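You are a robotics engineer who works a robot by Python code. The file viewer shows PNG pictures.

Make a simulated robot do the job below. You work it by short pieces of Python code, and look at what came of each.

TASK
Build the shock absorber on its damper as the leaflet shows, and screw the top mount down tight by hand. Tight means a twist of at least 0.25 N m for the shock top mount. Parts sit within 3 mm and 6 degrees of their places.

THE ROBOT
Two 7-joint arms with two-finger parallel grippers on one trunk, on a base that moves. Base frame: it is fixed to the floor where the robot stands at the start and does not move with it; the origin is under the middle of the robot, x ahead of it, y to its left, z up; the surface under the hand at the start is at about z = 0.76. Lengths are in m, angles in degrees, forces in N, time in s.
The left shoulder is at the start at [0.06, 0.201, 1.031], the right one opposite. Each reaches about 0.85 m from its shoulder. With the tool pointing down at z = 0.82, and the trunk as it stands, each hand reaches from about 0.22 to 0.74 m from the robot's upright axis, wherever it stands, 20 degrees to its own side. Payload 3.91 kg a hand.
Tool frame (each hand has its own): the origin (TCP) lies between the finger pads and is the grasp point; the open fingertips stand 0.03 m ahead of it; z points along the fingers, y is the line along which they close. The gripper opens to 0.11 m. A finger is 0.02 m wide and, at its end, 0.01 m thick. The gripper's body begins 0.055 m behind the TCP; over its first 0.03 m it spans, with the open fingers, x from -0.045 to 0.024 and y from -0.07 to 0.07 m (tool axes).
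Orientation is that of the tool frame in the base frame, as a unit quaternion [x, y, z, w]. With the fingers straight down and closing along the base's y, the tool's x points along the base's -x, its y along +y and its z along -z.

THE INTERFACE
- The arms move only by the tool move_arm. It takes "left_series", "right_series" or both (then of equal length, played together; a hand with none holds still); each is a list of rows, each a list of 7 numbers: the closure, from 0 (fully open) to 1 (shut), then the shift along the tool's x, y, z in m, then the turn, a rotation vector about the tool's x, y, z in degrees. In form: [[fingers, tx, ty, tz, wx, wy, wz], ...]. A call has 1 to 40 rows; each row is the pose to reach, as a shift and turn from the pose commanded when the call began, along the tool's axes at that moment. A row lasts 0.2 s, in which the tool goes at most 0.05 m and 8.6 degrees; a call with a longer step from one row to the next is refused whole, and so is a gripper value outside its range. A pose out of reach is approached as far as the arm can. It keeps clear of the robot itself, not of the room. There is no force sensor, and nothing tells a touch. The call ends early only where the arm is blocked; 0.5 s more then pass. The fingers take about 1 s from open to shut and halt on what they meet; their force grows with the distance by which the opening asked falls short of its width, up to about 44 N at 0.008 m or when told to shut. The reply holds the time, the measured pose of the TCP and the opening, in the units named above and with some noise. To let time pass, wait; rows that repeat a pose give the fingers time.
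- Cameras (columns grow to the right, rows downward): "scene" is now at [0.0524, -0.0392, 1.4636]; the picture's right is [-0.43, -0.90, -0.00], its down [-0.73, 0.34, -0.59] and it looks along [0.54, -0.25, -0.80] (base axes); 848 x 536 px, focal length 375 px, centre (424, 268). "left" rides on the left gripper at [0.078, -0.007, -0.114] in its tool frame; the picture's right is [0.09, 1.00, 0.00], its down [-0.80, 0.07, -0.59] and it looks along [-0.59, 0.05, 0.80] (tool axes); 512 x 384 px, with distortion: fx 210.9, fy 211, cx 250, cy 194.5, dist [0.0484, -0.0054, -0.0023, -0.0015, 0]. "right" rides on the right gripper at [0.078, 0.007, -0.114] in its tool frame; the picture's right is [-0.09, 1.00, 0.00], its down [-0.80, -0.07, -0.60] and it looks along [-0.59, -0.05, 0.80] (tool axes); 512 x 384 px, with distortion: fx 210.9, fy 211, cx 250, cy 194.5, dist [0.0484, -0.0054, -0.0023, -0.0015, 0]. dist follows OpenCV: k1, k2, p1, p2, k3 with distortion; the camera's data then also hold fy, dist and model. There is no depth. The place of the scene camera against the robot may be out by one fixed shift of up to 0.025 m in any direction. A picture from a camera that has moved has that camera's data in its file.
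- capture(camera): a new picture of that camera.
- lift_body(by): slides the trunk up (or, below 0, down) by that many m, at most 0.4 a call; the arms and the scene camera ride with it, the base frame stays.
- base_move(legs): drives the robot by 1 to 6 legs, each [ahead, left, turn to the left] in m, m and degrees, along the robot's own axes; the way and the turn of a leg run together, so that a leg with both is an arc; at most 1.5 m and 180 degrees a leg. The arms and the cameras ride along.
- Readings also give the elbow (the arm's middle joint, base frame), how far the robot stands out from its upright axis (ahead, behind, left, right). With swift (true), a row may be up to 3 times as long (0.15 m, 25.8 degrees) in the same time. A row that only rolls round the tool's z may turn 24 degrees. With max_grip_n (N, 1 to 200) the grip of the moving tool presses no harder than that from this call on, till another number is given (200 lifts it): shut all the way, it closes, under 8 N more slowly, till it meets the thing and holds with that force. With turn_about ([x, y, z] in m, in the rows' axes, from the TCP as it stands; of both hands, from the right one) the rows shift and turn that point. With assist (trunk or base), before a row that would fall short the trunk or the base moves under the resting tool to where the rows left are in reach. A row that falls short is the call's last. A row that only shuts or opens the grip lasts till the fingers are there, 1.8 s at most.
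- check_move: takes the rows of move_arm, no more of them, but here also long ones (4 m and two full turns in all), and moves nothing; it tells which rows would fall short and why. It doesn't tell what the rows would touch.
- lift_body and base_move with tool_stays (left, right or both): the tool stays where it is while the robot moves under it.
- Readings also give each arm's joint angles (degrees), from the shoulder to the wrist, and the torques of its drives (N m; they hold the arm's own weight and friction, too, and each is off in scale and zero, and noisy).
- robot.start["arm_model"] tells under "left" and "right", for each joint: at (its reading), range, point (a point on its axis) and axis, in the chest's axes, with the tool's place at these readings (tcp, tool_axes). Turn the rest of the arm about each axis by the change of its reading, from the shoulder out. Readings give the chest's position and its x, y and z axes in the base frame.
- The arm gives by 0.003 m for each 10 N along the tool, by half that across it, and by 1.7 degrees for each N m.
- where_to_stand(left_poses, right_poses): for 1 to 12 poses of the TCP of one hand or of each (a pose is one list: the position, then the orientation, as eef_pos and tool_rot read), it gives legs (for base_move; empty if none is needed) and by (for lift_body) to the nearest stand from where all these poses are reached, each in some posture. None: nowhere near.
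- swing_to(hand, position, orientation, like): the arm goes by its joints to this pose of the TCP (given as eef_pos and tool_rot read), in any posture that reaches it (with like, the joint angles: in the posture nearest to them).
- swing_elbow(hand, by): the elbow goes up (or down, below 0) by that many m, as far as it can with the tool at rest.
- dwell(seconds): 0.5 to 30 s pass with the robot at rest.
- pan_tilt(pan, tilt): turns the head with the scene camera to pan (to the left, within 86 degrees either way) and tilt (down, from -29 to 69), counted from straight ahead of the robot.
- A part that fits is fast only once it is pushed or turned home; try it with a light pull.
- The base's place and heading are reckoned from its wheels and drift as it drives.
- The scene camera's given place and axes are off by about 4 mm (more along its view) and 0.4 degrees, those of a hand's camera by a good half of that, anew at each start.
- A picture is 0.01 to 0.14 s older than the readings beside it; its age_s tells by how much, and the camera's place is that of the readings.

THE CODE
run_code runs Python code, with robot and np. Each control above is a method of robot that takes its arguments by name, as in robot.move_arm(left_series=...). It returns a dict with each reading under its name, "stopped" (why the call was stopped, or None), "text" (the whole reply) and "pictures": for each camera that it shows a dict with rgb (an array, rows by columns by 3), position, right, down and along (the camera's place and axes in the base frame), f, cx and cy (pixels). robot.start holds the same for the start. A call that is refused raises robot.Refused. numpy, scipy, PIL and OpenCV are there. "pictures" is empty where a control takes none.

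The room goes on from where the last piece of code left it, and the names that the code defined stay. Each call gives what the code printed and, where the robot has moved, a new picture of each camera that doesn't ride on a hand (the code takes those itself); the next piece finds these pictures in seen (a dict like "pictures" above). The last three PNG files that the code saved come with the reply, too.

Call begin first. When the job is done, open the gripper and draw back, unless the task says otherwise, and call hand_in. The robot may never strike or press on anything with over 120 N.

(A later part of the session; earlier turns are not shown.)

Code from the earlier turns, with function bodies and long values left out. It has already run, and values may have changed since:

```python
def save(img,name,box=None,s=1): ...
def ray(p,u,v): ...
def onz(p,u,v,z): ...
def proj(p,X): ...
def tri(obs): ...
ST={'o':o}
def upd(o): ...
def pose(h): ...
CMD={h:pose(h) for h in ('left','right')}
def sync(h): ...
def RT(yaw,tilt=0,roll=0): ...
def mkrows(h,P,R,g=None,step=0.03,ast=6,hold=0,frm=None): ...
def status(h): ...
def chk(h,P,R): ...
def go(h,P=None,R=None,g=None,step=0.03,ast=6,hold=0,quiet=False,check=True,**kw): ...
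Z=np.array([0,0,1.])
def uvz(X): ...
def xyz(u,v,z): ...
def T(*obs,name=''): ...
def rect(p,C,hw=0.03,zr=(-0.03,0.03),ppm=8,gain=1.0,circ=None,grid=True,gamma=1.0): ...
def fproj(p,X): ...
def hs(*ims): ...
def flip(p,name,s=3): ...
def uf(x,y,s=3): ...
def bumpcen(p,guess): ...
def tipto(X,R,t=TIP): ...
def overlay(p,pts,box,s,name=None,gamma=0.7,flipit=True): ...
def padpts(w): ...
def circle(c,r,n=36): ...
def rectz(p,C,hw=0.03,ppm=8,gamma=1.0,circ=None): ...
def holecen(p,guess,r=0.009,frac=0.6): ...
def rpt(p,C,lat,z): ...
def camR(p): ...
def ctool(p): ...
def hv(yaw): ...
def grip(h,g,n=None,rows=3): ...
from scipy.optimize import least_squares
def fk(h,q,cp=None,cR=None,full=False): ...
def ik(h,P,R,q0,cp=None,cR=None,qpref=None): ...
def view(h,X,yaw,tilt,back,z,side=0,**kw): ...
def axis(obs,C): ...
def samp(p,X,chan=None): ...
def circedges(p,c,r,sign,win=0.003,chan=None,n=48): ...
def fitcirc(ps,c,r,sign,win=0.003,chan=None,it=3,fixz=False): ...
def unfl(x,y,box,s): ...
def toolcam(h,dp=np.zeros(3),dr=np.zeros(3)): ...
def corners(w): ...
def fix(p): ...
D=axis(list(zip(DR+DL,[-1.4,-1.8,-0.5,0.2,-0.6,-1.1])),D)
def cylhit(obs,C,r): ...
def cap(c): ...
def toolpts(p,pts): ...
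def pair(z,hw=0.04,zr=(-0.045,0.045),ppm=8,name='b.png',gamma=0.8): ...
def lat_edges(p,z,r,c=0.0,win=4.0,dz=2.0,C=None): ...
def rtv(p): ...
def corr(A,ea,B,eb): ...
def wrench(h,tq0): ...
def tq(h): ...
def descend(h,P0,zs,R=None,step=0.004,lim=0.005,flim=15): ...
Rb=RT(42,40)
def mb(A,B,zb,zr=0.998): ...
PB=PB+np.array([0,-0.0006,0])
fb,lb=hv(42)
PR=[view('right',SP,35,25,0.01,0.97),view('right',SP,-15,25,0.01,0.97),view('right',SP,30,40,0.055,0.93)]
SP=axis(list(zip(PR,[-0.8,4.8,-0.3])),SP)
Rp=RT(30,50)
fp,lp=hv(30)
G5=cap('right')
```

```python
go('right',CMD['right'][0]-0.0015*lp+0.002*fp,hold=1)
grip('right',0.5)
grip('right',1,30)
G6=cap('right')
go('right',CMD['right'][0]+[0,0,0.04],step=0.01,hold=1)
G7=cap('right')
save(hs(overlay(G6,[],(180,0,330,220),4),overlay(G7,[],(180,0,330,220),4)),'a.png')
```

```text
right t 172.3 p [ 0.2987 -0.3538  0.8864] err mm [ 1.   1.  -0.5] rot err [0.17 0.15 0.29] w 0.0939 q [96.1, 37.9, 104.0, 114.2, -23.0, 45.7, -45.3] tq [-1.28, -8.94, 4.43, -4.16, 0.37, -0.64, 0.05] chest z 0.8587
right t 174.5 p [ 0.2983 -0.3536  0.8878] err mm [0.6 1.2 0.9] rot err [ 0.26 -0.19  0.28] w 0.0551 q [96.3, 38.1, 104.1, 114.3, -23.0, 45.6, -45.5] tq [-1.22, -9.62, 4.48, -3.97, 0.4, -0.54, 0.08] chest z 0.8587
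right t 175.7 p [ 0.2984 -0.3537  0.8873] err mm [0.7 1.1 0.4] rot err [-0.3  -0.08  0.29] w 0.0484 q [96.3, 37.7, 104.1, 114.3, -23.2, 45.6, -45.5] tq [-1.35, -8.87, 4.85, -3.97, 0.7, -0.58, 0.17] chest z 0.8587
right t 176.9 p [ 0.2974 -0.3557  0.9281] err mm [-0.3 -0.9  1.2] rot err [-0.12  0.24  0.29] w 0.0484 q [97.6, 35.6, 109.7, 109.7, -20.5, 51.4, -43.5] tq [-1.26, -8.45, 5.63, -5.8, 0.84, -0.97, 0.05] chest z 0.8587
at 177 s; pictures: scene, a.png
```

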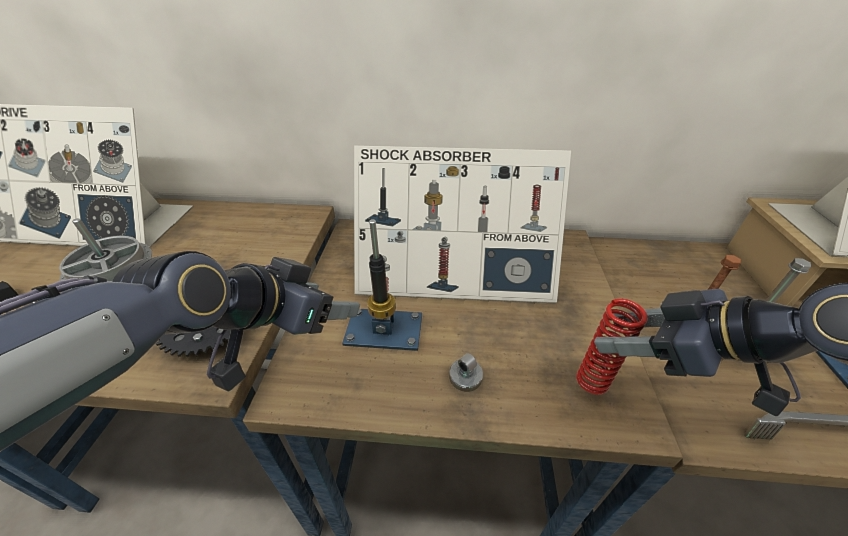

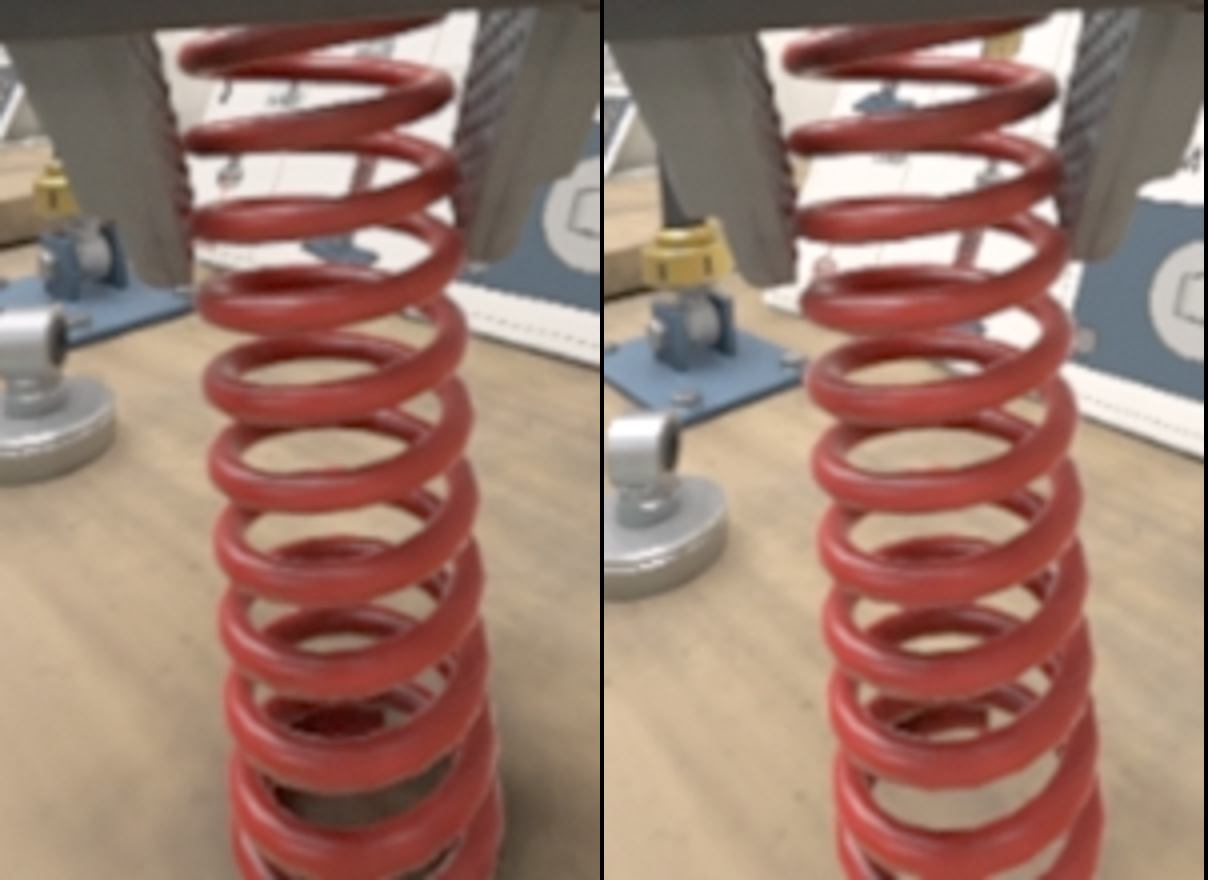

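```python
o=upd(robot.lift_body(by=0.09)); print(o['stopped']); sync('left');sync('right')
Rp=RT(42,50); fp,lp=hv(42)
go('right',tipto(xyz(0.44,-0.12,1.13),Rp),Rp); print('elbow',uvz(ST['o']['right_elbow']))
view('left',D,-48,52,0.11,1.02)
PP=tipto(D+0.003*fp,Rp)
go('right',PP+1.13*Z,Rp,step=0.025,hold=3); print('elbow',uvz(ST['o']['right_elbow']))
A,B=pair(1.04,hw=0.04,zr=(-0.06,0.06),ppm=7)
```

```text
None
right t 180.2 p [ 0.3497 -0.2865  1.1577] err mm [-0.   1.9  0.8] rot err [ 0.19 -0.09 -0.17] w 0.0484 q [70.3, 24.7, 102.9, 85.9, -11.3, 68.7, -39.9] tq [-2.81, -9.78, 4.84, -6.43, 0.98, -1.1, 0.08] chest z 0.9477
elbow [ 0.095  -0.399   1.1897]
left t 180.9 p [0.4573 0.0319 1.0462] err mm [ 0.6  2.5 -0.1] rot err [ 0.01 -0.24  0.44] w 0.0664 q [9.4, -13.3, 16.6, 122.4, 9.1, 24.2, -32.3] tq [-0.53, -3.55, 1.58, -6.37, 0.1, -0.71, 0.08] chest z 0.9477
right t 184.0 p [ 0.5314 -0.072   1.1587] err mm [-0.5  2.4  1.8] rot err [ 0.26 -0.12  0.01] w 0.0484 q [-4.6, 40.1, 57.4, 63.9, -33.8, 58.3, -14.1] tq [-5.0, -14.36, 4.99, -6.66, 0.38, -1.36, 0.04] chest z 0.9478
elbow [ 0.2639 -0.239   1.1973]
at 184 s; pictures: scene, b.png
```

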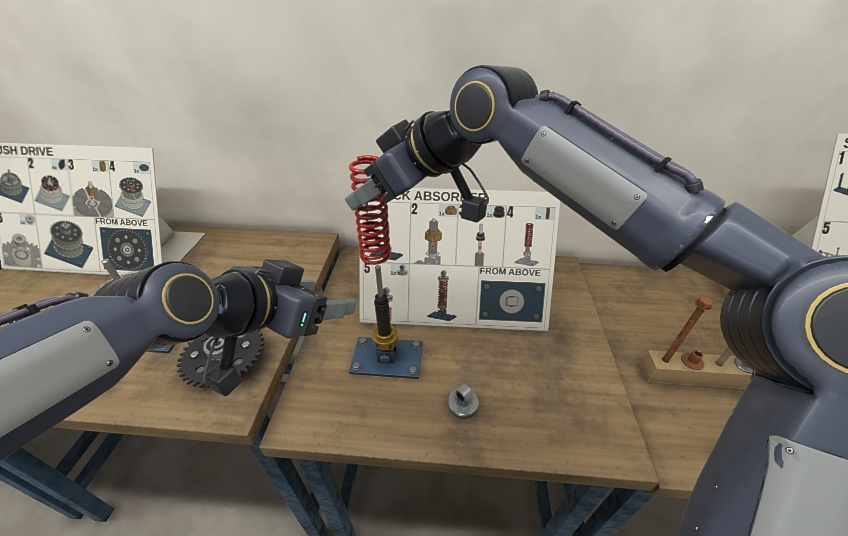

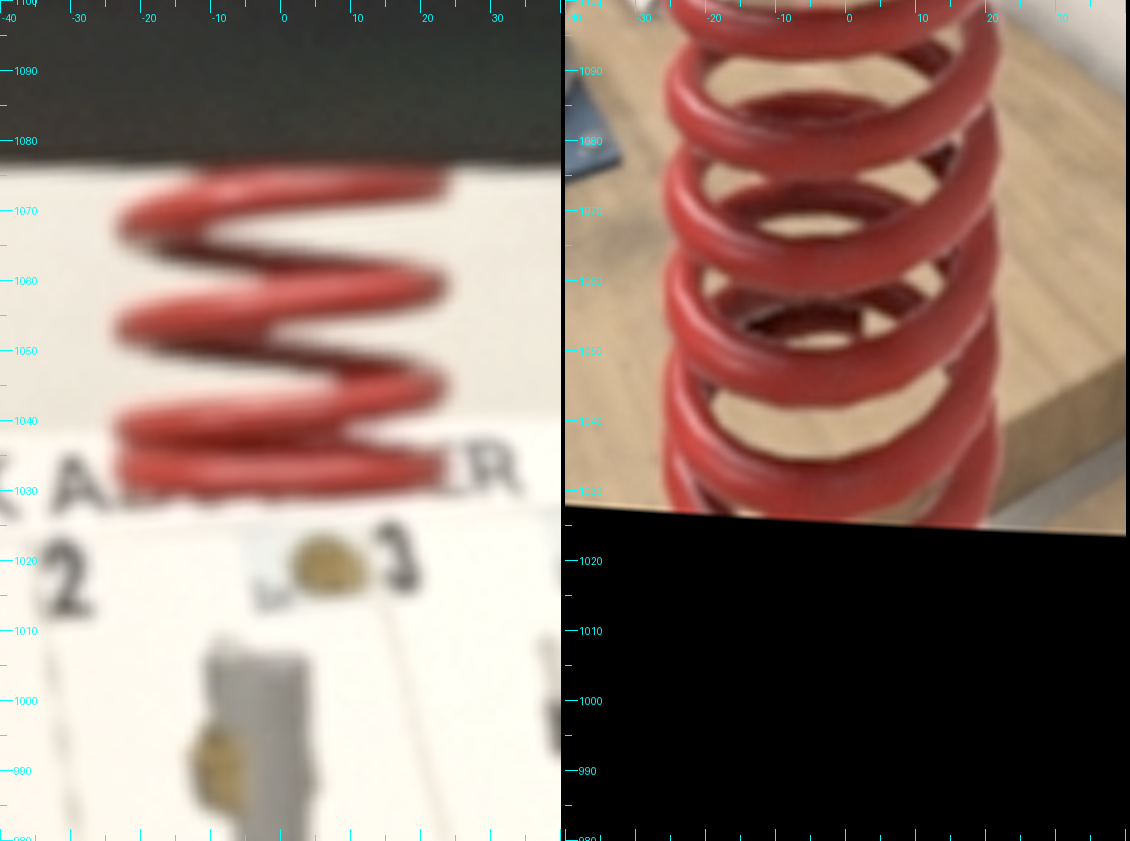

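```python
PP=PP+corr(A,0.3,B,-1.8)
go('right',PP+1.09*Z,Rp,step=0.012)
view('left',D,-48,48,0.11,0.945)
go('right',PP+1.05*Z,Rp,step=0.012,hold=3)
A,B=pair(0.97,hw=0.04,zr=(-0.06,0.08),ppm=7)
```

```text
right t 185.4 p [ 0.5354 -0.0739  1.1171] err mm [2.  1.6 0.2] rot err [ 0.26 -0.12  0.01] w 0.0484 q [-0.5, 41.4, 58.0, 71.2, -35.5, 51.7, -13.5] tq [-5.18, -15.39, 5.39, -6.56, 0.33, -1.39, 0.11] chest z 0.95
left t 186.5 p [0.458  0.0302 0.9712] err mm [ 0.1  2.2 -1.3] rot err [ 0.11 -0.19  0.3 ] w 0.0664 q [9.9, -5.7, 14.8, 129.8, 7.6, 13.2, -34.7] tq [-0.49, -5.6, 1.96, -5.53, -0.07, -0.62, 0.06] chest z 0.95
right t 187.9 p [ 0.5347 -0.0744  1.0789] err mm [1.3 1.1 2. ] rot err [ 0.26 -0.12  0.01] w 0.0484 q [1.8, 42.2, 56.5, 77.1, -36.2, 45.6, -13.3] tq [-5.21, -14.82, 5.79, -6.51, 0.25, -1.48, 0.09] chest z 0.95
at 188 s; pictures: scene, b.png
```

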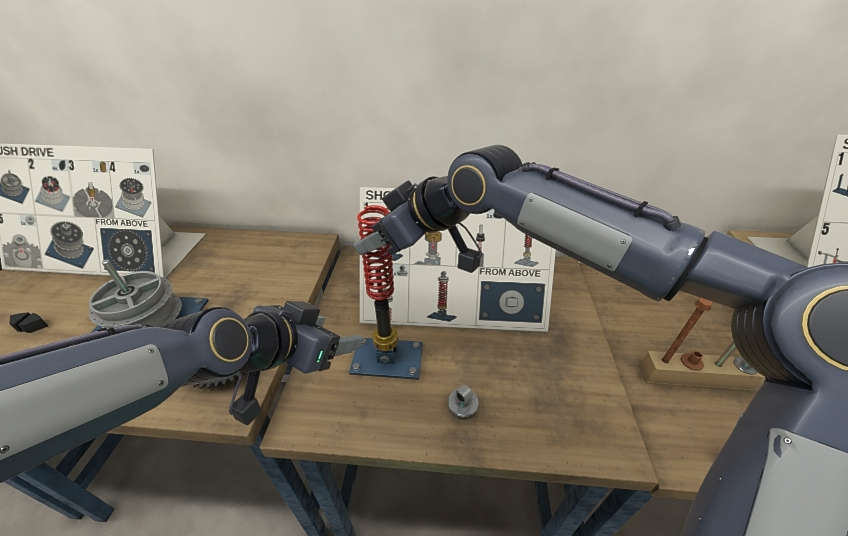

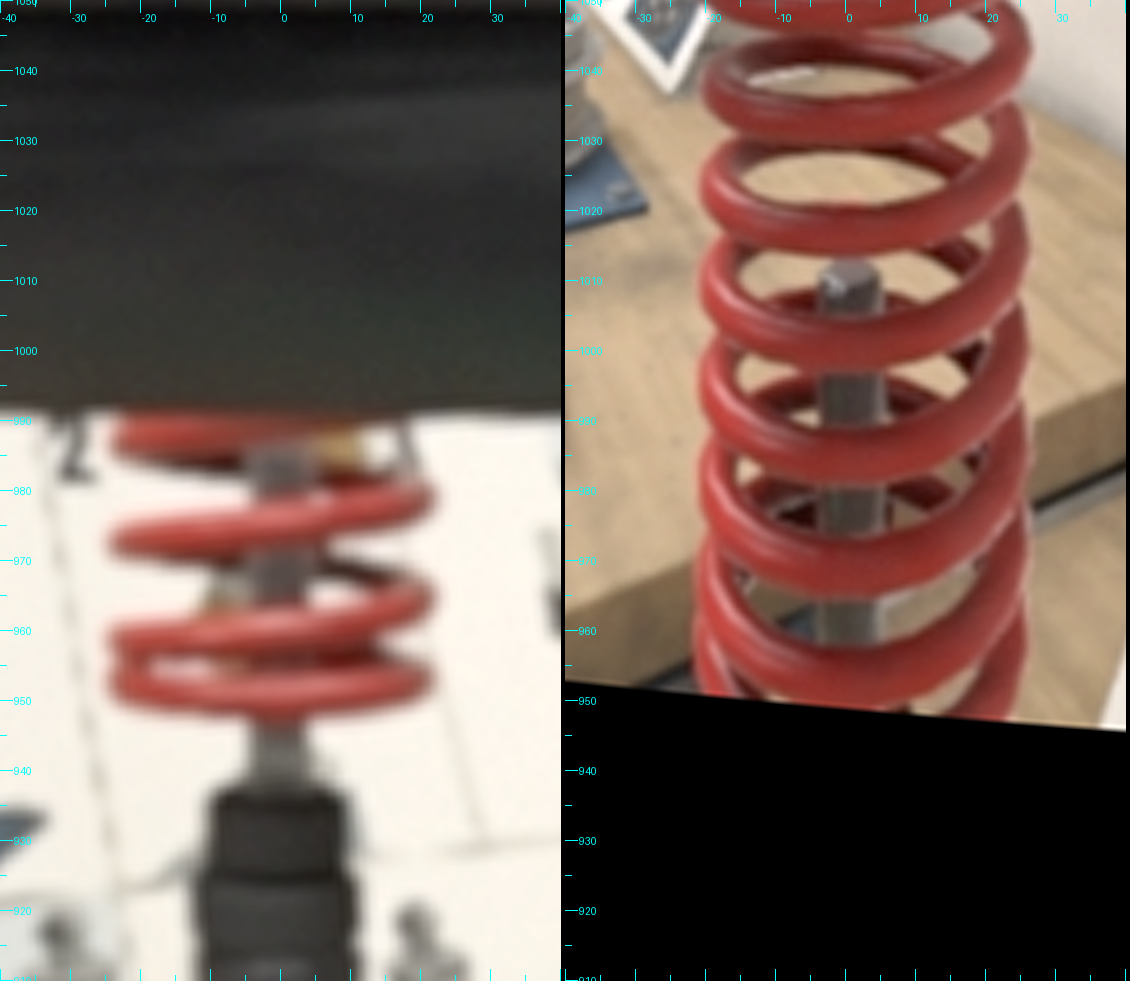

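```python
PP=PP+corr(A,-0.8,B,1.5)
o=upd(robot.lift_body(by=-0.085,tool_stays='right')); print(o['stopped']); status('right'); sync('left'); sync('right')
go('right',PP+1.048*Z,Rp,step=0.004,hold=1)
descend('right',PP,[1.03,1.01,0.99,0.97,0.954],step=0.008,lim=0.006,flim=12)
A,B=pair(0.875,hw=0.04,zr=(-0.06,0.06),ppm=7)
```

```text
None
right t 189.8 p [ 0.5361 -0.0743  1.0792] err mm [2.7 1.2 2.3] rot err [ 0.26 -0.12  0.01] w 0.0484 q [-4.8, 41.2, 58.3, 62.3, -35.0, 59.4, -14.2] tq [-4.42, -15.48, 4.82, -5.85, 0.3, -1.52, 0.12] chest z 0.8658
right t 190.7 p [ 0.5313 -0.074   1.0756] err mm [-0.4  1.   0.7] rot err [-0.24  0.02 -0.21] w 0.0484 q [-4.2, 40.4, 58.3, 63.9, -34.9, 59.0, -13.8] tq [-4.61, -14.62, 5.19, -6.0, 0.35, -1.54, 0.08] chest z 0.8658
1.03 err mm [-1.9 -0.5  0.1] F [ 0.7  0.5 -0.3] w 0.0484 [ -5.05 -14.81   5.19  -6.62   0.26  -1.36   0.11]
1.01 err mm [0.7 0.3 0.1] F [ 0.9  0.2 -0.5] w 0.0484 [ -5.13 -14.76   5.52  -6.54   0.3   -1.37   0.07]
0.99 err mm [-0.  -1.4 -0.9] F [ 0.6  0.5 -0.5] w 0.0484 [ -4.72 -14.9    5.46  -6.22   0.24  -1.47   0.06]
0.97 err mm [ 0.3 -1.4 -0.3] F [ 1.   0.8 -0.8] w 0.0484 [ -4.43 -14.61   6.02  -6.83   0.31  -1.35   0.05]
0.954 err mm [-0.5 -1.8 -1. ] F [ 1.4  0.5 -1. ] w 0.0484 [ -5.1  -15.21   5.73  -6.21   0.22  -1.4    0.16]
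at 195 s; pictures: scene, b.png
```

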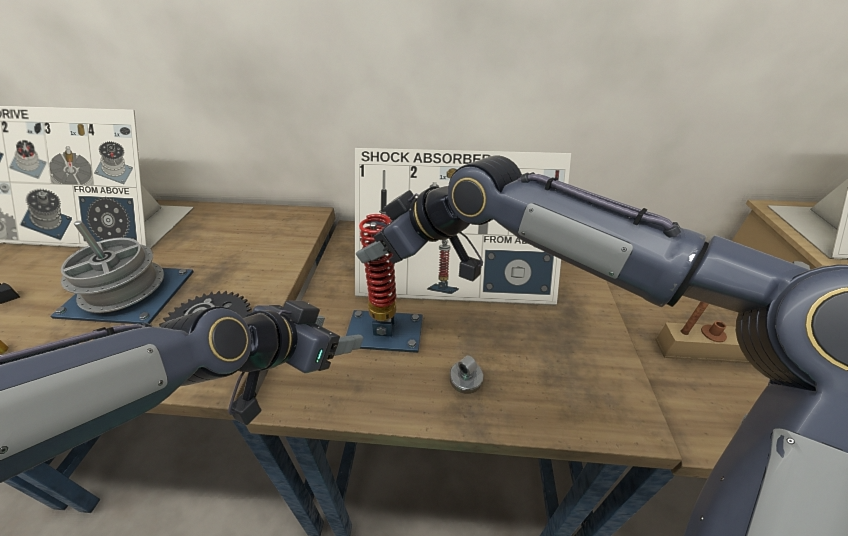

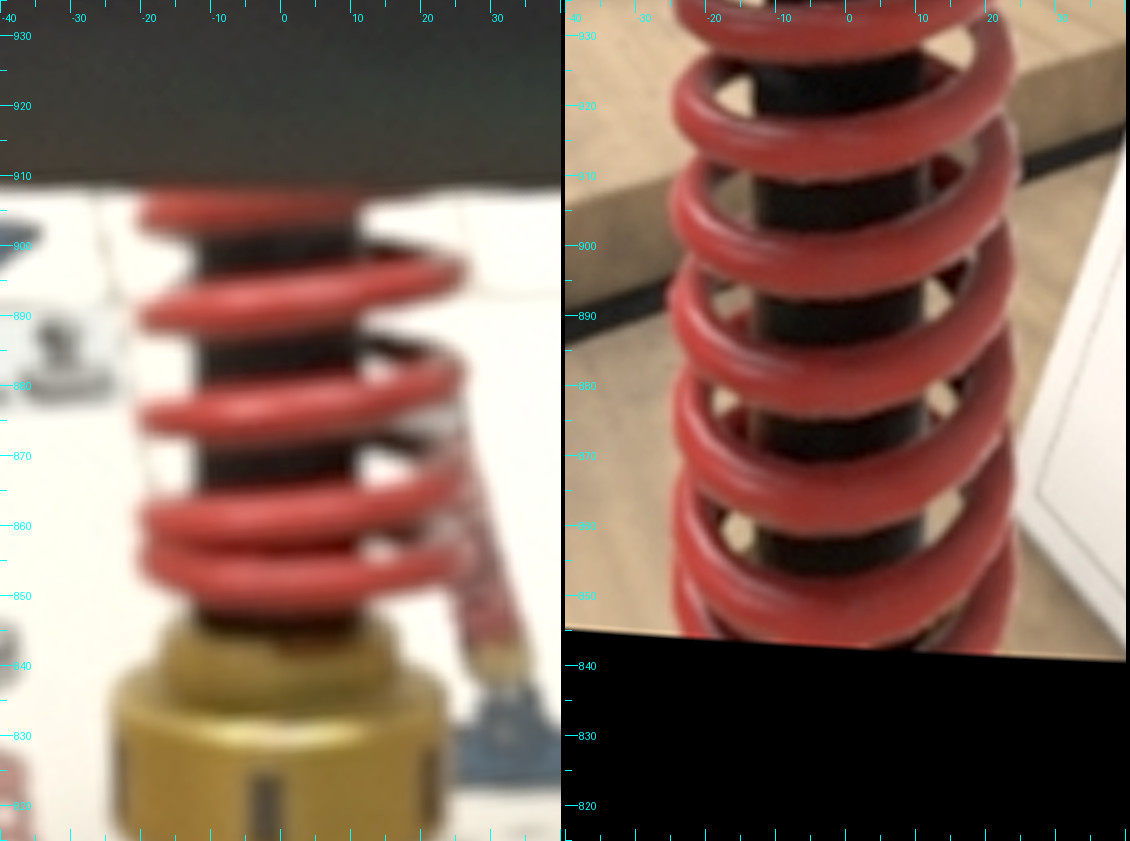

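```python
PP=PP+corr(A,3.2,B,1.0)
go('right',PP+0.95*Z,Rp,step=0.002,hold=3)
A,B=pair(0.865,hw=0.04,zr=(-0.045,0.045),ppm=8)
```

```text
right t 196.7 p [ 0.5339 -0.0727  0.9751] err mm [ 0.4 -0.5 -1.8] rot err [-0.27  0.12  0.05] w 0.0484 q [2.4, 42.7, 56.1, 79.5, -37.7, 43.6, -12.3] tq [-4.89, -15.07, 5.94, -6.15, 0.22, -1.5, 0.09] chest z 0.8637
at 197 s; pictures: scene, b.png
```

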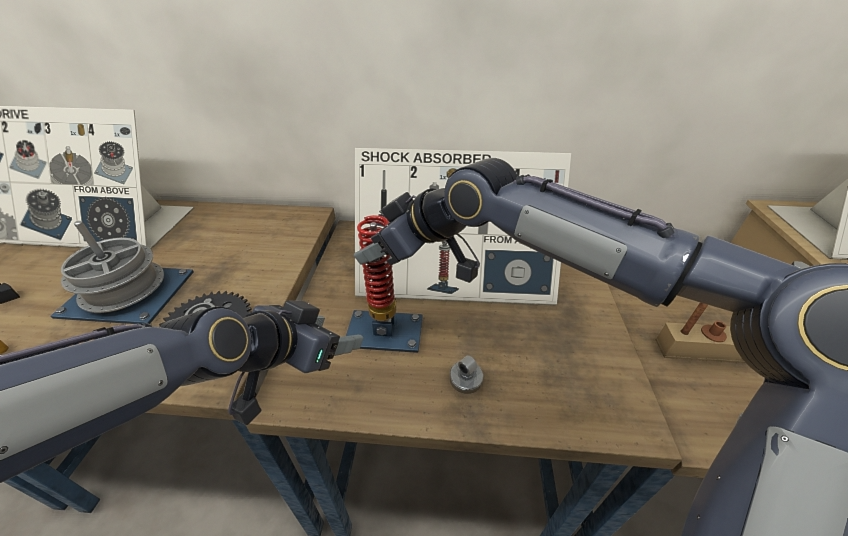

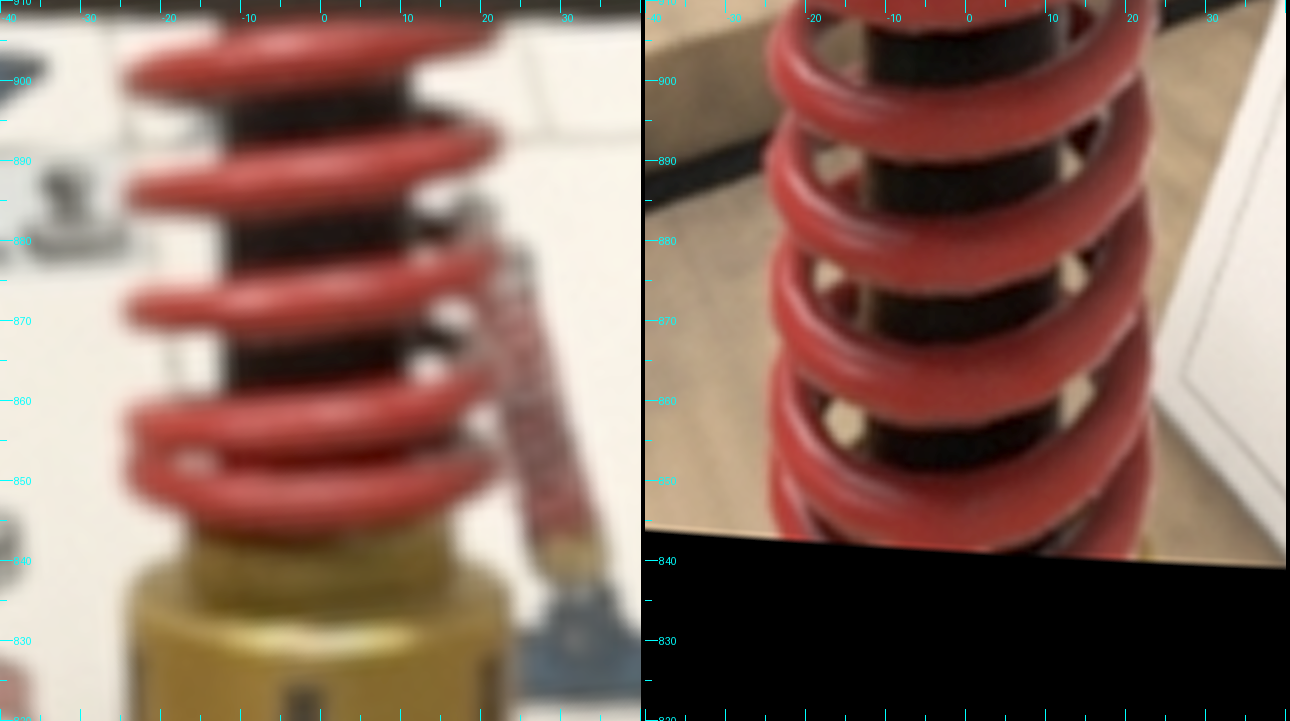

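```python
PP=PP+corr(A,-0.6,B,0.1)
descend('right',PP,[0.947,0.944,0.941,0.939,0.937,0.935,0.933],step=0.002,lim=0.003,flim=7)
A,B=pair(0.855,hw=0.04,zr=(-0.045,0.045),ppm=8)
```

```text
0.947 err mm [-0.2 -0.7 -1.8] F [-1.  -0.3  0.5] w 0.0484 [ -4.67 -14.65   5.94  -6.15   0.18  -1.57   0.08]
0.944 err mm [ 0.1 -1.4 -0.4] F [ 0.2 -0.8  0.8] w 0.0484 [ -5.62 -14.52   5.82  -6.26   0.34  -1.29   0.11]
0.941 err mm [ 0.1 -1.5 -0.3] F [-0.8 -0.3  0.6] w 0.0484 [ -4.72 -14.66   5.9   -6.07   0.16  -1.52   0.05]
0.939 err mm [-0.3 -1.3  0.3] F [-0.8 -0.6  0.6] w 0.0484 [ -4.8  -14.58   6.1   -6.02   0.21  -1.56   0.05]
0.937 err mm [-0.1 -1.1  1.9] F [-0.7  0.3  2. ] w 0.0484 [ -3.95 -14.02   5.36  -5.76   0.15  -1.27   0.06]
0.935 err mm [-0.4 -1.3  3.9] F [ 0.  -0.1  8.4] w 0.0484 [ -4.04 -11.54   2.79  -3.77   0.    -0.13   0.18]
halt
at 202 s; pictures: scene, b.png
```

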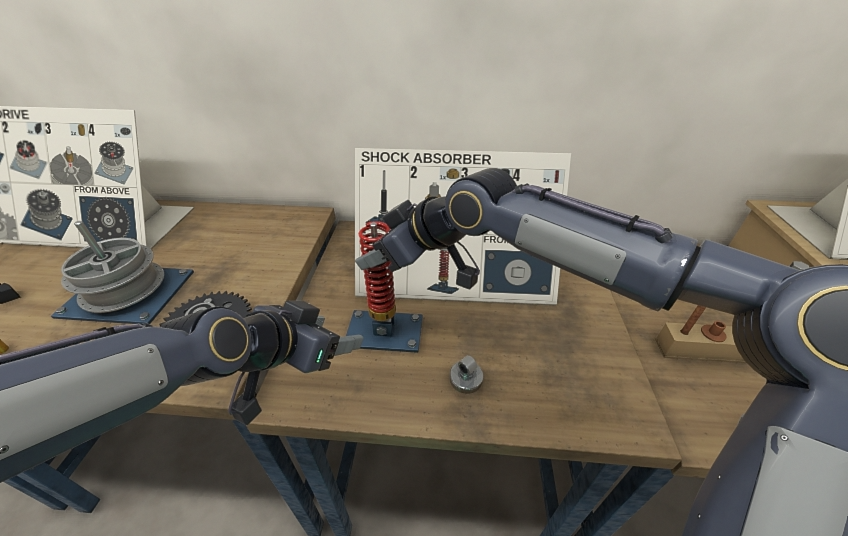

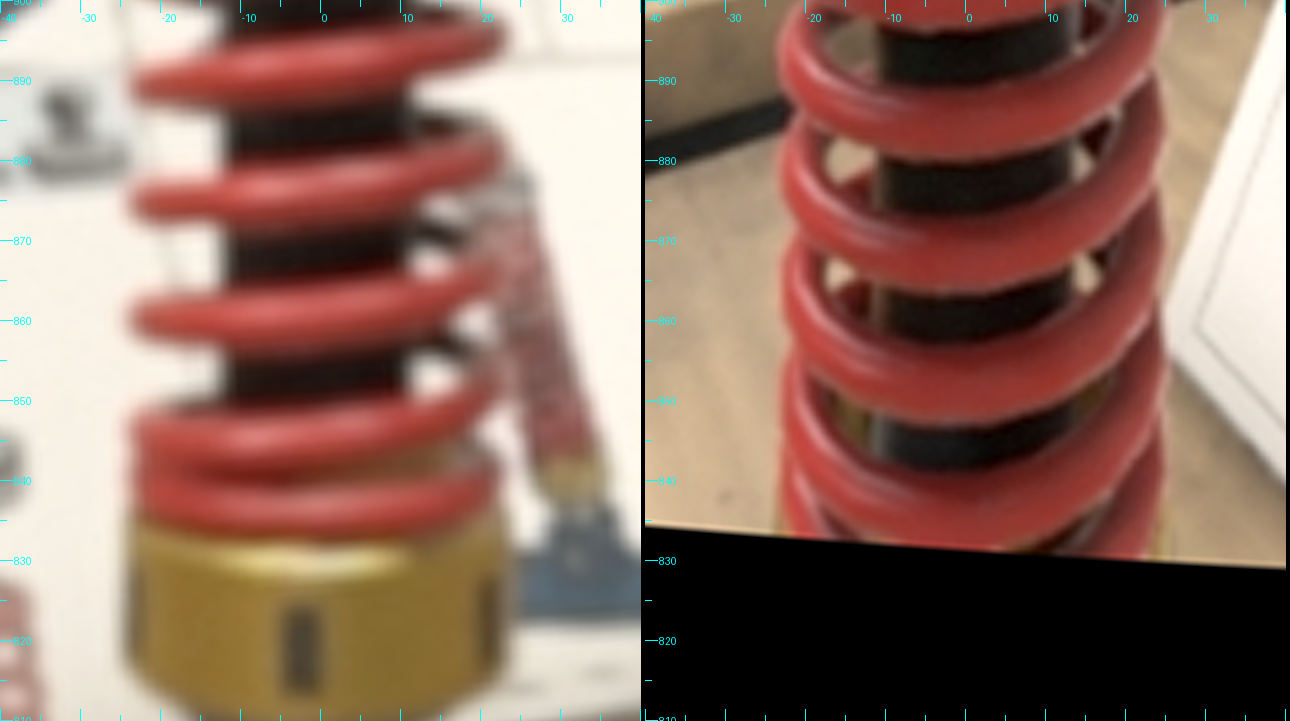

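```python
go('right',PP+0.9385*Z,Rp,hold=1)
grip('right',0.2)
go('right',CMD['right'][0]-0.075*fp+[0,0,0.02],step=0.015,hold=2)
view('right',D,42,50,0.07,0.995)
view('left',D,-48,50,0.10,1.0)
A,B=pair(0.96,hw=0.04,zr=(-0.07,0.06),ppm=7)
TM=xyz(0.435,-0.005,0)
go('right',tipto(xyz(0.44,-0.05,0.97),RT(42,45)),RT(42,45))
MR=[view('right',TM,42,45,0.03,0.83)]
flip(MR[0],'a.png')
```

```text
right t 202.3 p [ 0.5327 -0.0733  0.9652] err mm [-0.3 -0.8 -0.2] rot err [-0.28 -0.   -0.11] w 0.0484 q [3.0, 42.8, 55.5, 81.3, -37.9, 41.7, -12.2] tq [-5.14, -14.11, 5.29, -6.06, 0.18, -1.2, 0.16] chest z 0.8636
right t 203.5 p [ 0.533  -0.073   0.9655] err mm [-0.  -0.5  0.1] rot err [-0.42  0.06 -0.14] w 0.0886 q [2.9, 42.9, 55.4, 81.1, -37.9, 41.9, -12.2] tq [-4.34, -12.99, 4.52, -4.74, 0.08, -0.8, 0.08] chest z 0.8638
right t 205.2 p [ 0.478  -0.1245  0.9846] err mm [ 0.7 -1.8 -0.8] rot err [-0.37  0.08  0.  ] w 0.0886 q [18.0, 34.6, 65.3, 90.0, -31.6, 43.7, -17.2] tq [-3.27, -11.97, 4.46, -5.03, 0.23, -0.71, 0.07] chest z 0.8654
right t 206.1 p [ 0.4772 -0.125   1.021 ] err mm [-0.4 -1.7 -0.9] rot err [-0.37  0.08  0.  ] w 0.0886 q [16.3, 33.0, 66.4, 84.9, -29.7, 49.2, -17.5] tq [-3.29, -11.91, 4.46, -5.01, 0.3, -0.88, 0.09] chest z 0.8654
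left t 207.6 p [0.4646 0.02   1.0266] err mm [ 0.6 -1.3 -0.3] rot err [ 0.02  0.28 -0.08] w 0.0664 q [10.3, -12.5, 22.5, 109.5, 0.8, 38.1, -20.5] tq [-1.04, -4.25, 1.3, -6.19, 0.21, -0.93, -0.01] chest z 0.8654
right t 209.1 p [ 0.3784 -0.224   0.9993] err mm [ 0.4 -2.   1. ] rot err [-0.1  -0.31  0.17] w 0.0886 q [57.0, 23.4, 90.2, 98.3, -16.4, 55.0, -34.3] tq [-2.31, -8.24, 3.79, -5.52, 0.42, -0.57, 0.07] chest z 0.8654
right t 210.5 p [ 0.3679 -0.1992  0.8572] err mm [-0.2 -0.7 -1.1] rot err [-0.   -0.27  0.21] w 0.0886 q [51.9, 29.3, 74.9, 118.4, -25.4, 30.5, -33.9] tq [-2.56, -9.66, 3.98, -4.16, 0.31, -0.6, 0.13] chest z 0.8654
at 211 s; pictures: scene, b.png, a.png
```

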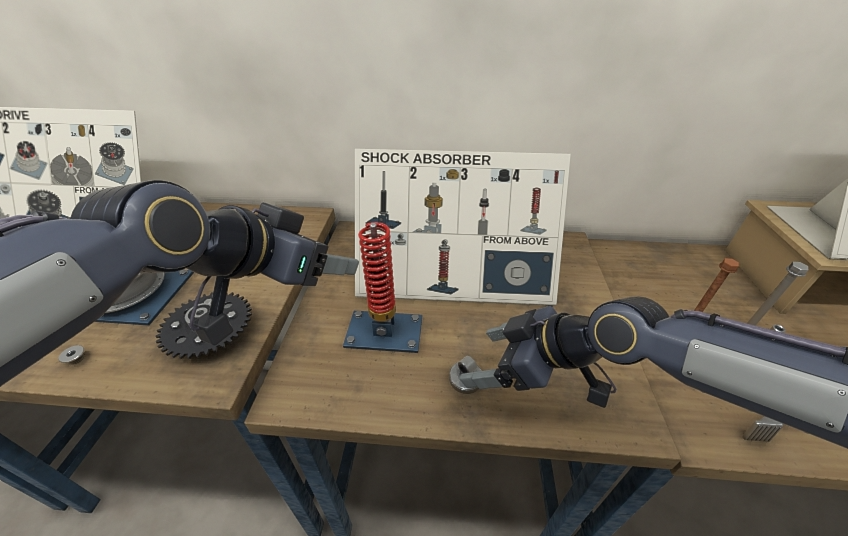

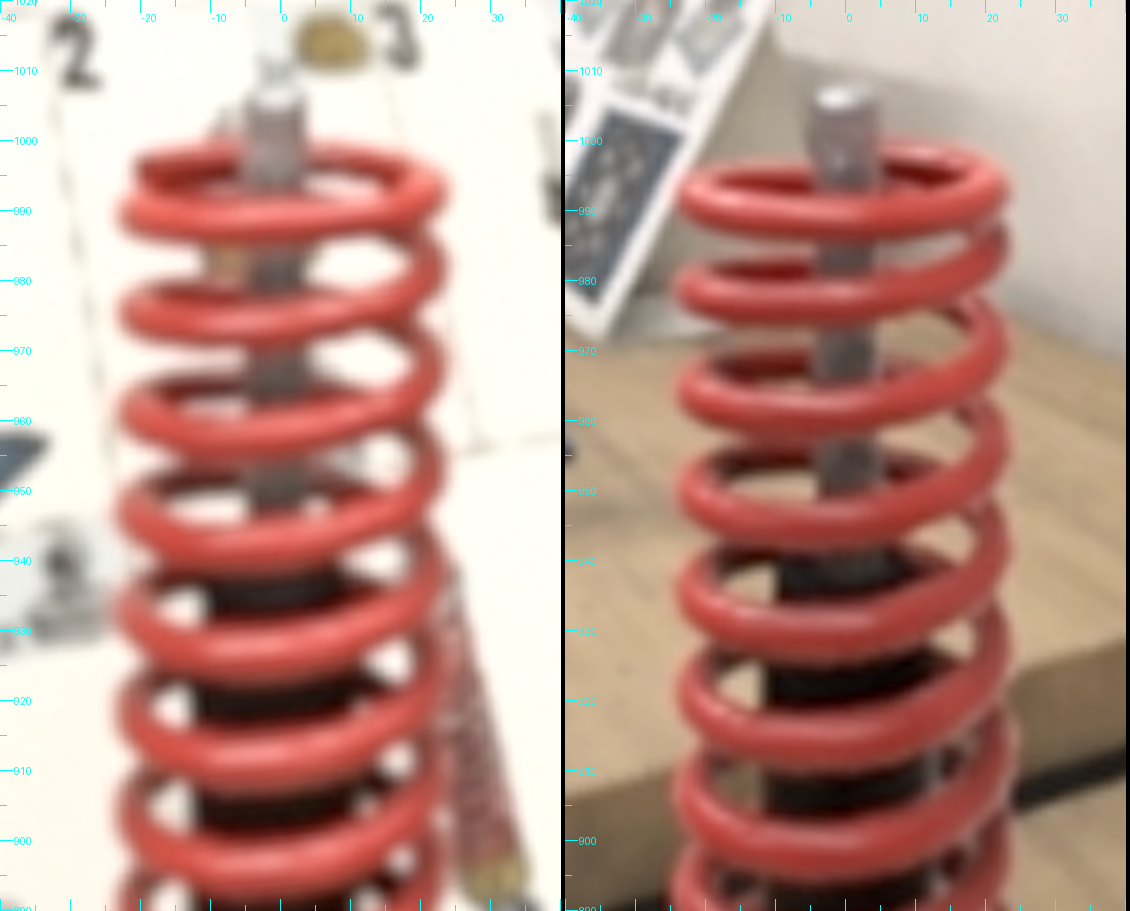

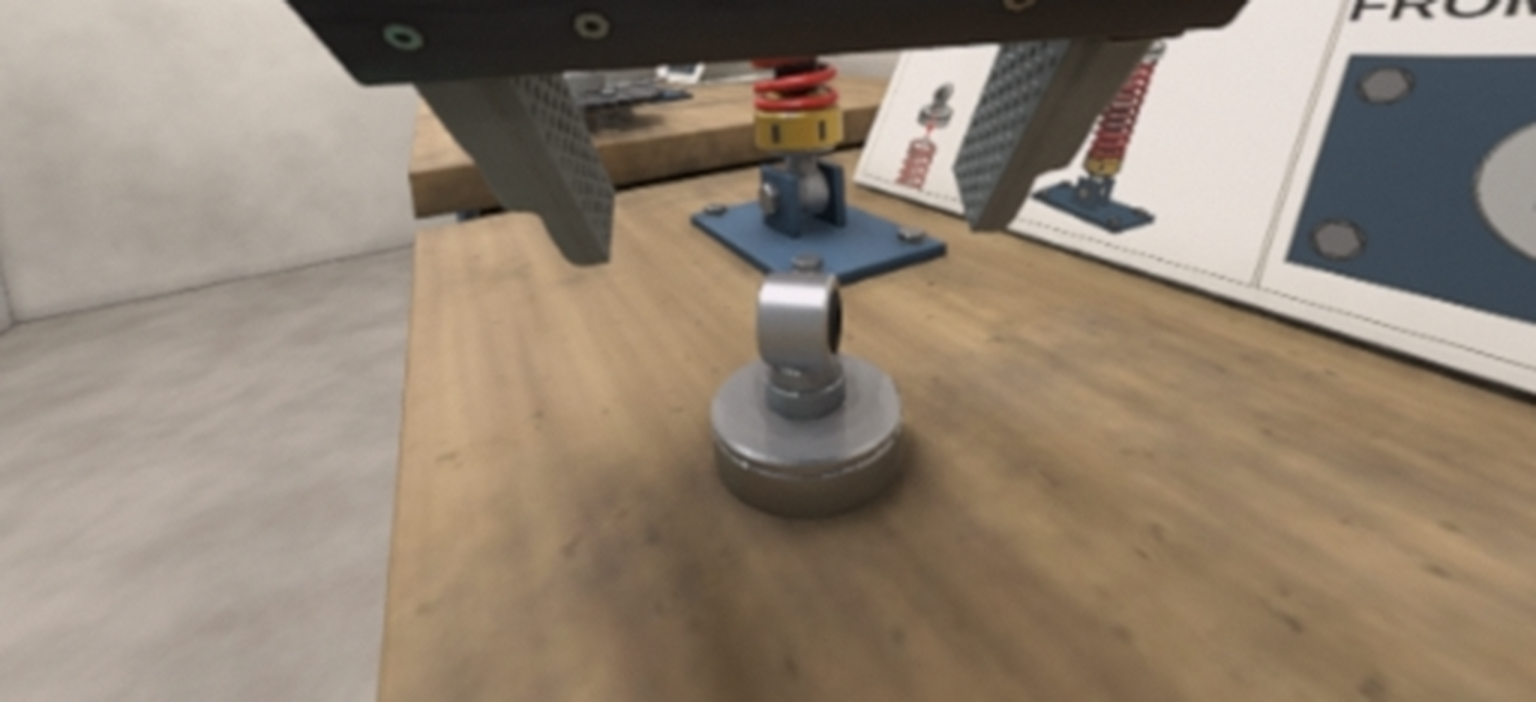

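```python
MR.append(view('right',TM,42,45,0.13,0.82,g=0.5))
go('left',xyz(0.42,0.14,1.06),RT(-48,20),g=0.0)
Rm=RT(-48,0)
go('left',TM+1.0*Z,Rm)
go('left',TM+0.87*Z,Rm,hold=2)
ML=[cap('left')]
save(hs(*[rect(p,TM+0.78*Z,hw=0.04,zr=(-0.05,0.05),ppm=6) for p in MR+ML]),'a.png')
save(rectz(ML[0],TM+0.772*Z,hw=0.05,ppm=8),'b.png')
```

```text
right t 212.3 p [ 0.2955 -0.2648  0.8475] err mm [ 1.8  0.6 -0.8] rot err [-0.05 -0.08 -0.18] w 0.0544 q [85.1, 33.1, 96.0, 124.0, -22.5, 39.2, -47.3] tq [-1.62, -8.46, 3.85, -4.22, 0.31, -0.51, 0.14] chest z 0.8646
left t 214.2 p [ 0.4404 -0.0301  1.0583] err mm [-1.4 -1.  -1.7] rot err [-0.13 -0.25 -0.17] w 0.1101 q [2.6, 10.3, 41.5, 80.8, -26.6, 83.7, 10.1] tq [-2.07, -8.86, 2.27, -5.28, -0.1, -0.47, -0.01] chest z 0.8646
left t 216.0 p [ 0.4022 -0.1683  0.9985] err mm [ 1.3  0.7 -1.5] rot err [ 0.06 -0.15 -0.05] w 0.1101 q [-21.9, 41.1, 39.0, 59.4, -36.4, 103.1, 28.1] tq [-3.55, -13.99, 2.98, -4.6, -0.11, -0.04, -0.02] chest z 0.8656
left t 218.0 p [ 0.3984 -0.1715  0.8686] err mm [-2.5 -2.5 -1.4] rot err [-0.09 -0.21 -0.05] w 0.1101 q [-14.3, 44.2, 38.6, 79.9, -39.6, 82.7, 34.2] tq [-4.05, -14.91, 3.73, -4.14, 0.02, 0.14, 0.03] chest z 0.8645
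at 218 s; pictures: scene, a.png, b.png
```

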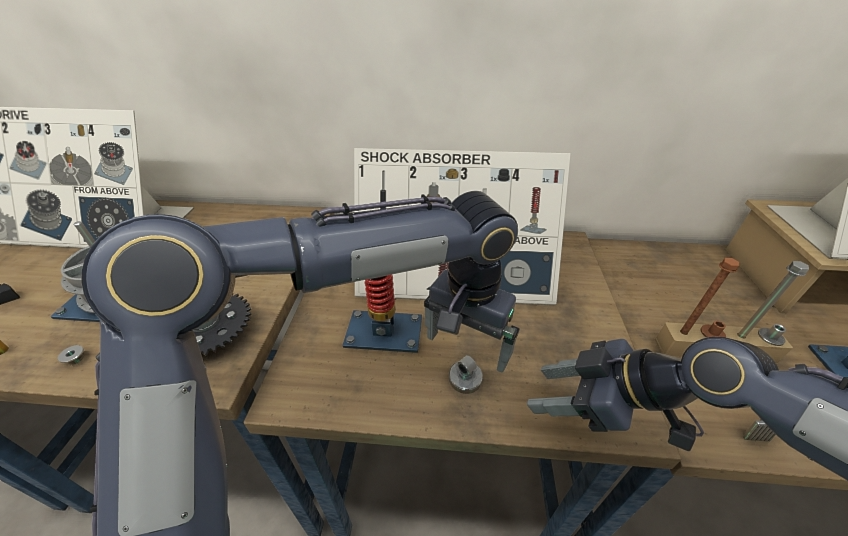

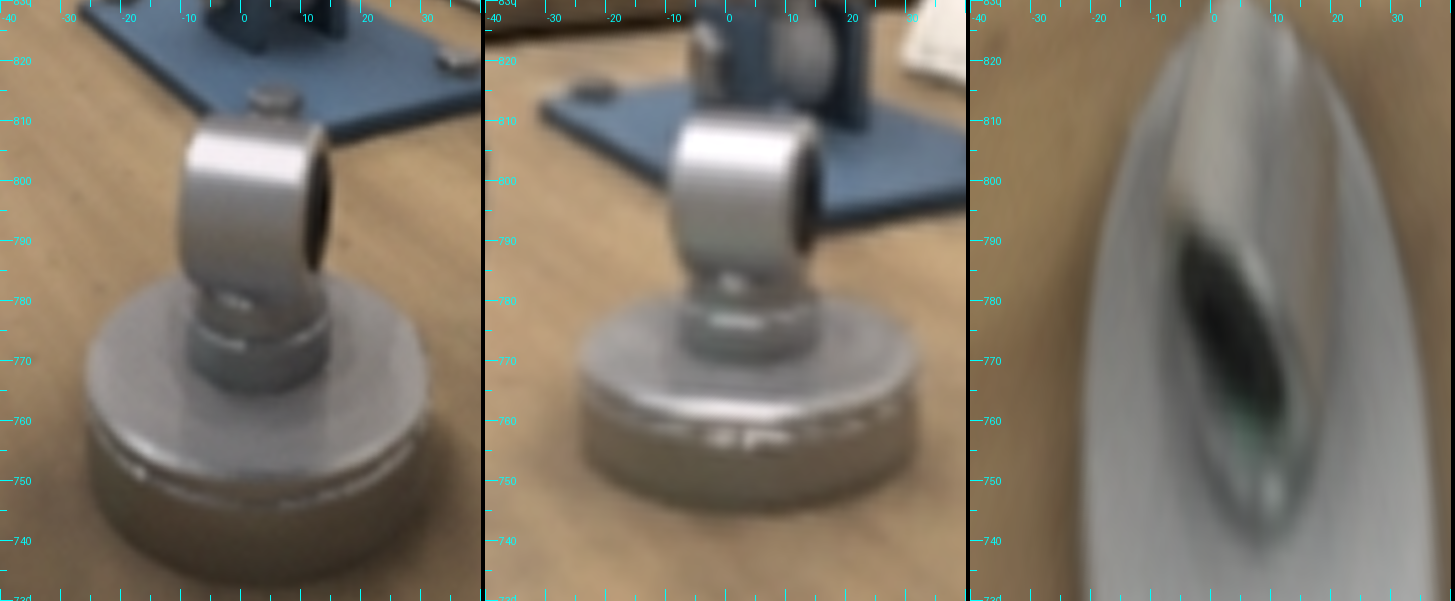

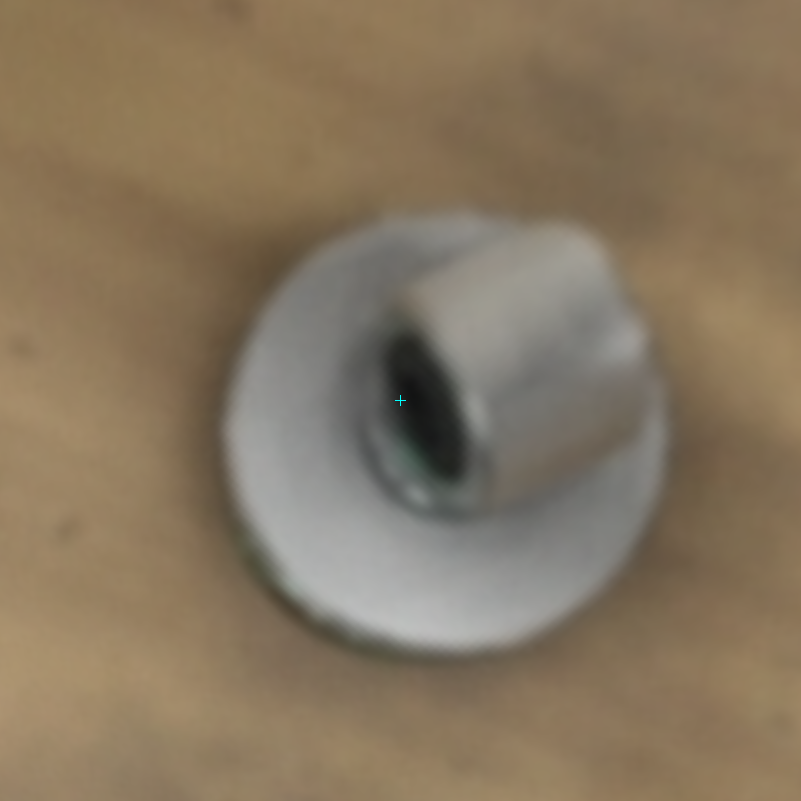

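```python
TM=axis(list(zip(MR+ML,[3.0,4.0,7.6])),TM); print(TM)
go('left',TM+0.83*Z,Rm,g=0.25,step=0.015)
go('left',TM+0.795*Z,Rm,step=0.008,hold=3)
A=cap('left');B=cap('right')
a=overlay(A,np.vstack([toolpts(A,padpts(ST['o']['left_gripper_width'])),circle(TM+0.773*Z,0.0275)]),(170,100,340,220),5)
b=rect(B,TM+0.78*Z,hw=0.04,zr=(-0.045,0.04),ppm=7)
save(hs(a,b),'a.png')
```

```text
res [ 0.5694 -0.5685 -0.0108]
[ 0.3974 -0.1763  0.    ]
left t 219.8 p [ 0.3949 -0.178   0.8294] err mm [-2.5 -1.7 -0.6] rot err [ 0.1  -0.05 -0.31] w 0.083 q [-14.4, 46.9, 36.8, 83.1, -41.1, 77.5, 35.8] tq [-4.23, -15.2, 3.83, -4.08, -0.1, 0.07, 0.02] chest z 0.8645
left t 221.8 p [ 0.3962 -0.176   0.7932] err mm [-1.2  0.3 -1.8] rot err [ 0.1  -0.05 -0.31] w 0.083 q [-13.6, 49.1, 34.9, 86.0, -42.9, 72.6, 36.8] tq [-4.0, -15.09, 3.71, -3.71, -0.16, -0.04, 0.05] chest z 0.8645
at 222 s; pictures: scene, a.png
```

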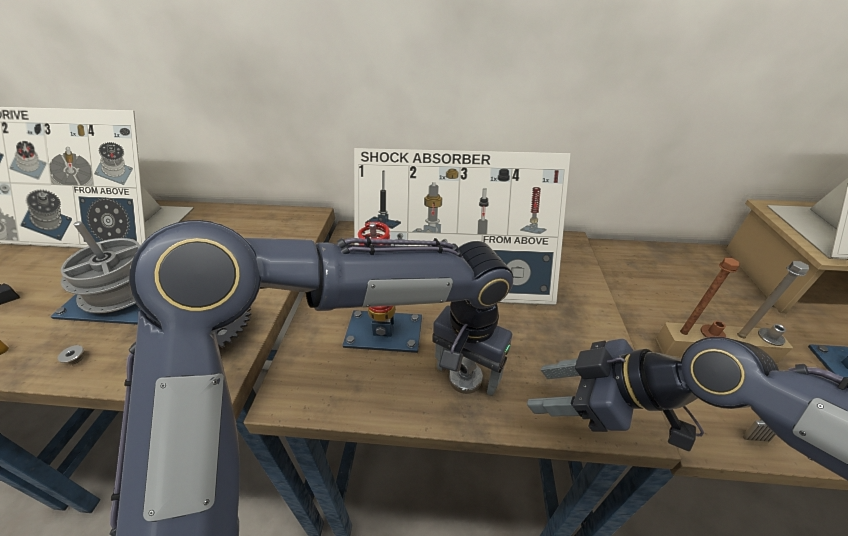

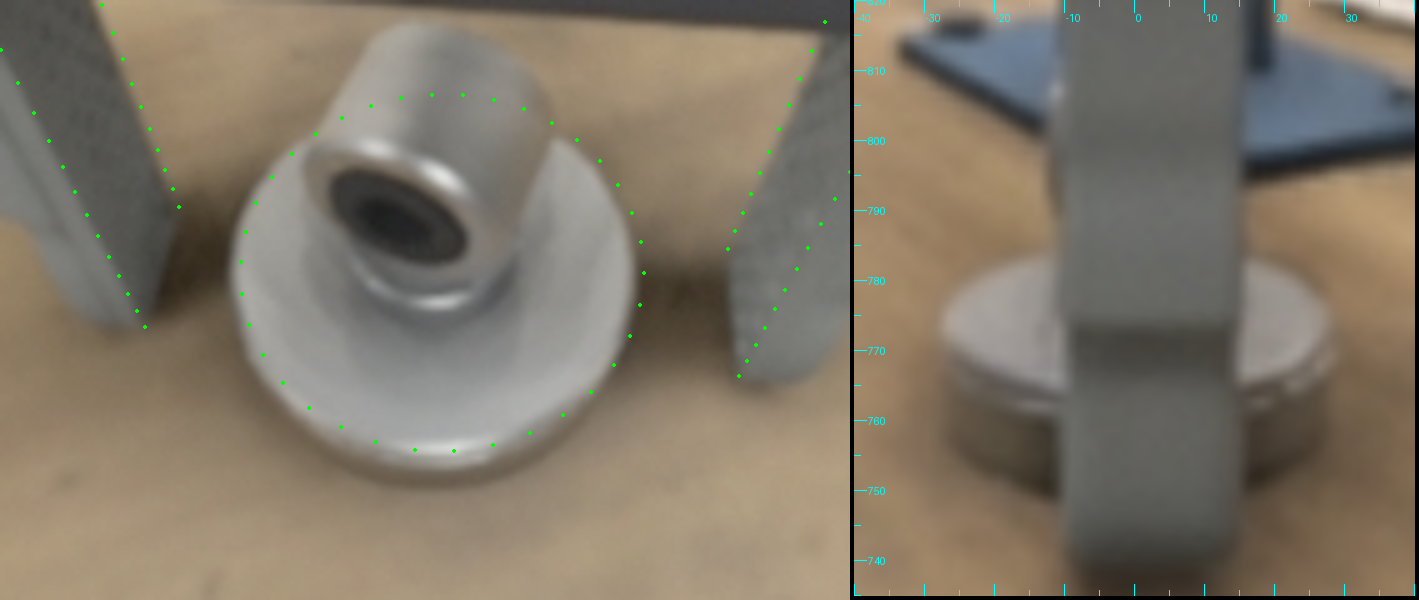

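```python
fm,lm=hv(-48)
# right view: near finger's outer face and the disc
ob=rpt(B,TM,2.3,760); o_,d_=ray(*ob); t=((TM-0.051*lm-o_)@lm)/(d_@lm); Xf=o_+t*d_
ob=rpt(B,TM,0.2,770); o_,d_=ray(*ob); t=((TM-o_)@lm)/(d_@lm); Xd=o_+t*d_
print('disc - finger along f (mm)',(Xd-Xf)@fm*1000)
# left view: disc outline
pts=[(231,275),(637,280),(262,380),(600,395),(340,448),(520,450),(436,468),(270,165),(600,170)]
Q=np.array([onz(A,*unfl(x,y,(170,100,340,220),5),0.7725) for x,y in pts])
s=least_squares(lambda c:np.linalg.norm(Q[:,:2]-c[:2],axis=1)-c[2],[TM[0],TM[1],0.0275]); print(s.x,s.fun*1000, A['P'])
off=np.r_[s.x[:2],0]-A['P']; print('disc - tcp: f,l mm',off@fm*1000,off@lm*1000)
```

```text
disc - finger along f (mm) 0.271718530877703
[ 0.3973 -0.1749  0.0282] [-0.5057 -0.563  -0.3955  0.3137  0.154   0.122   0.2334  0.6035  0.0375] [ 0.3975 -0.1767  0.7926]
disc - tcp: f,l mm -1.5119565224545404 1.0465860477542854
at 222 s; pictures: none, as the robot has not moved
```

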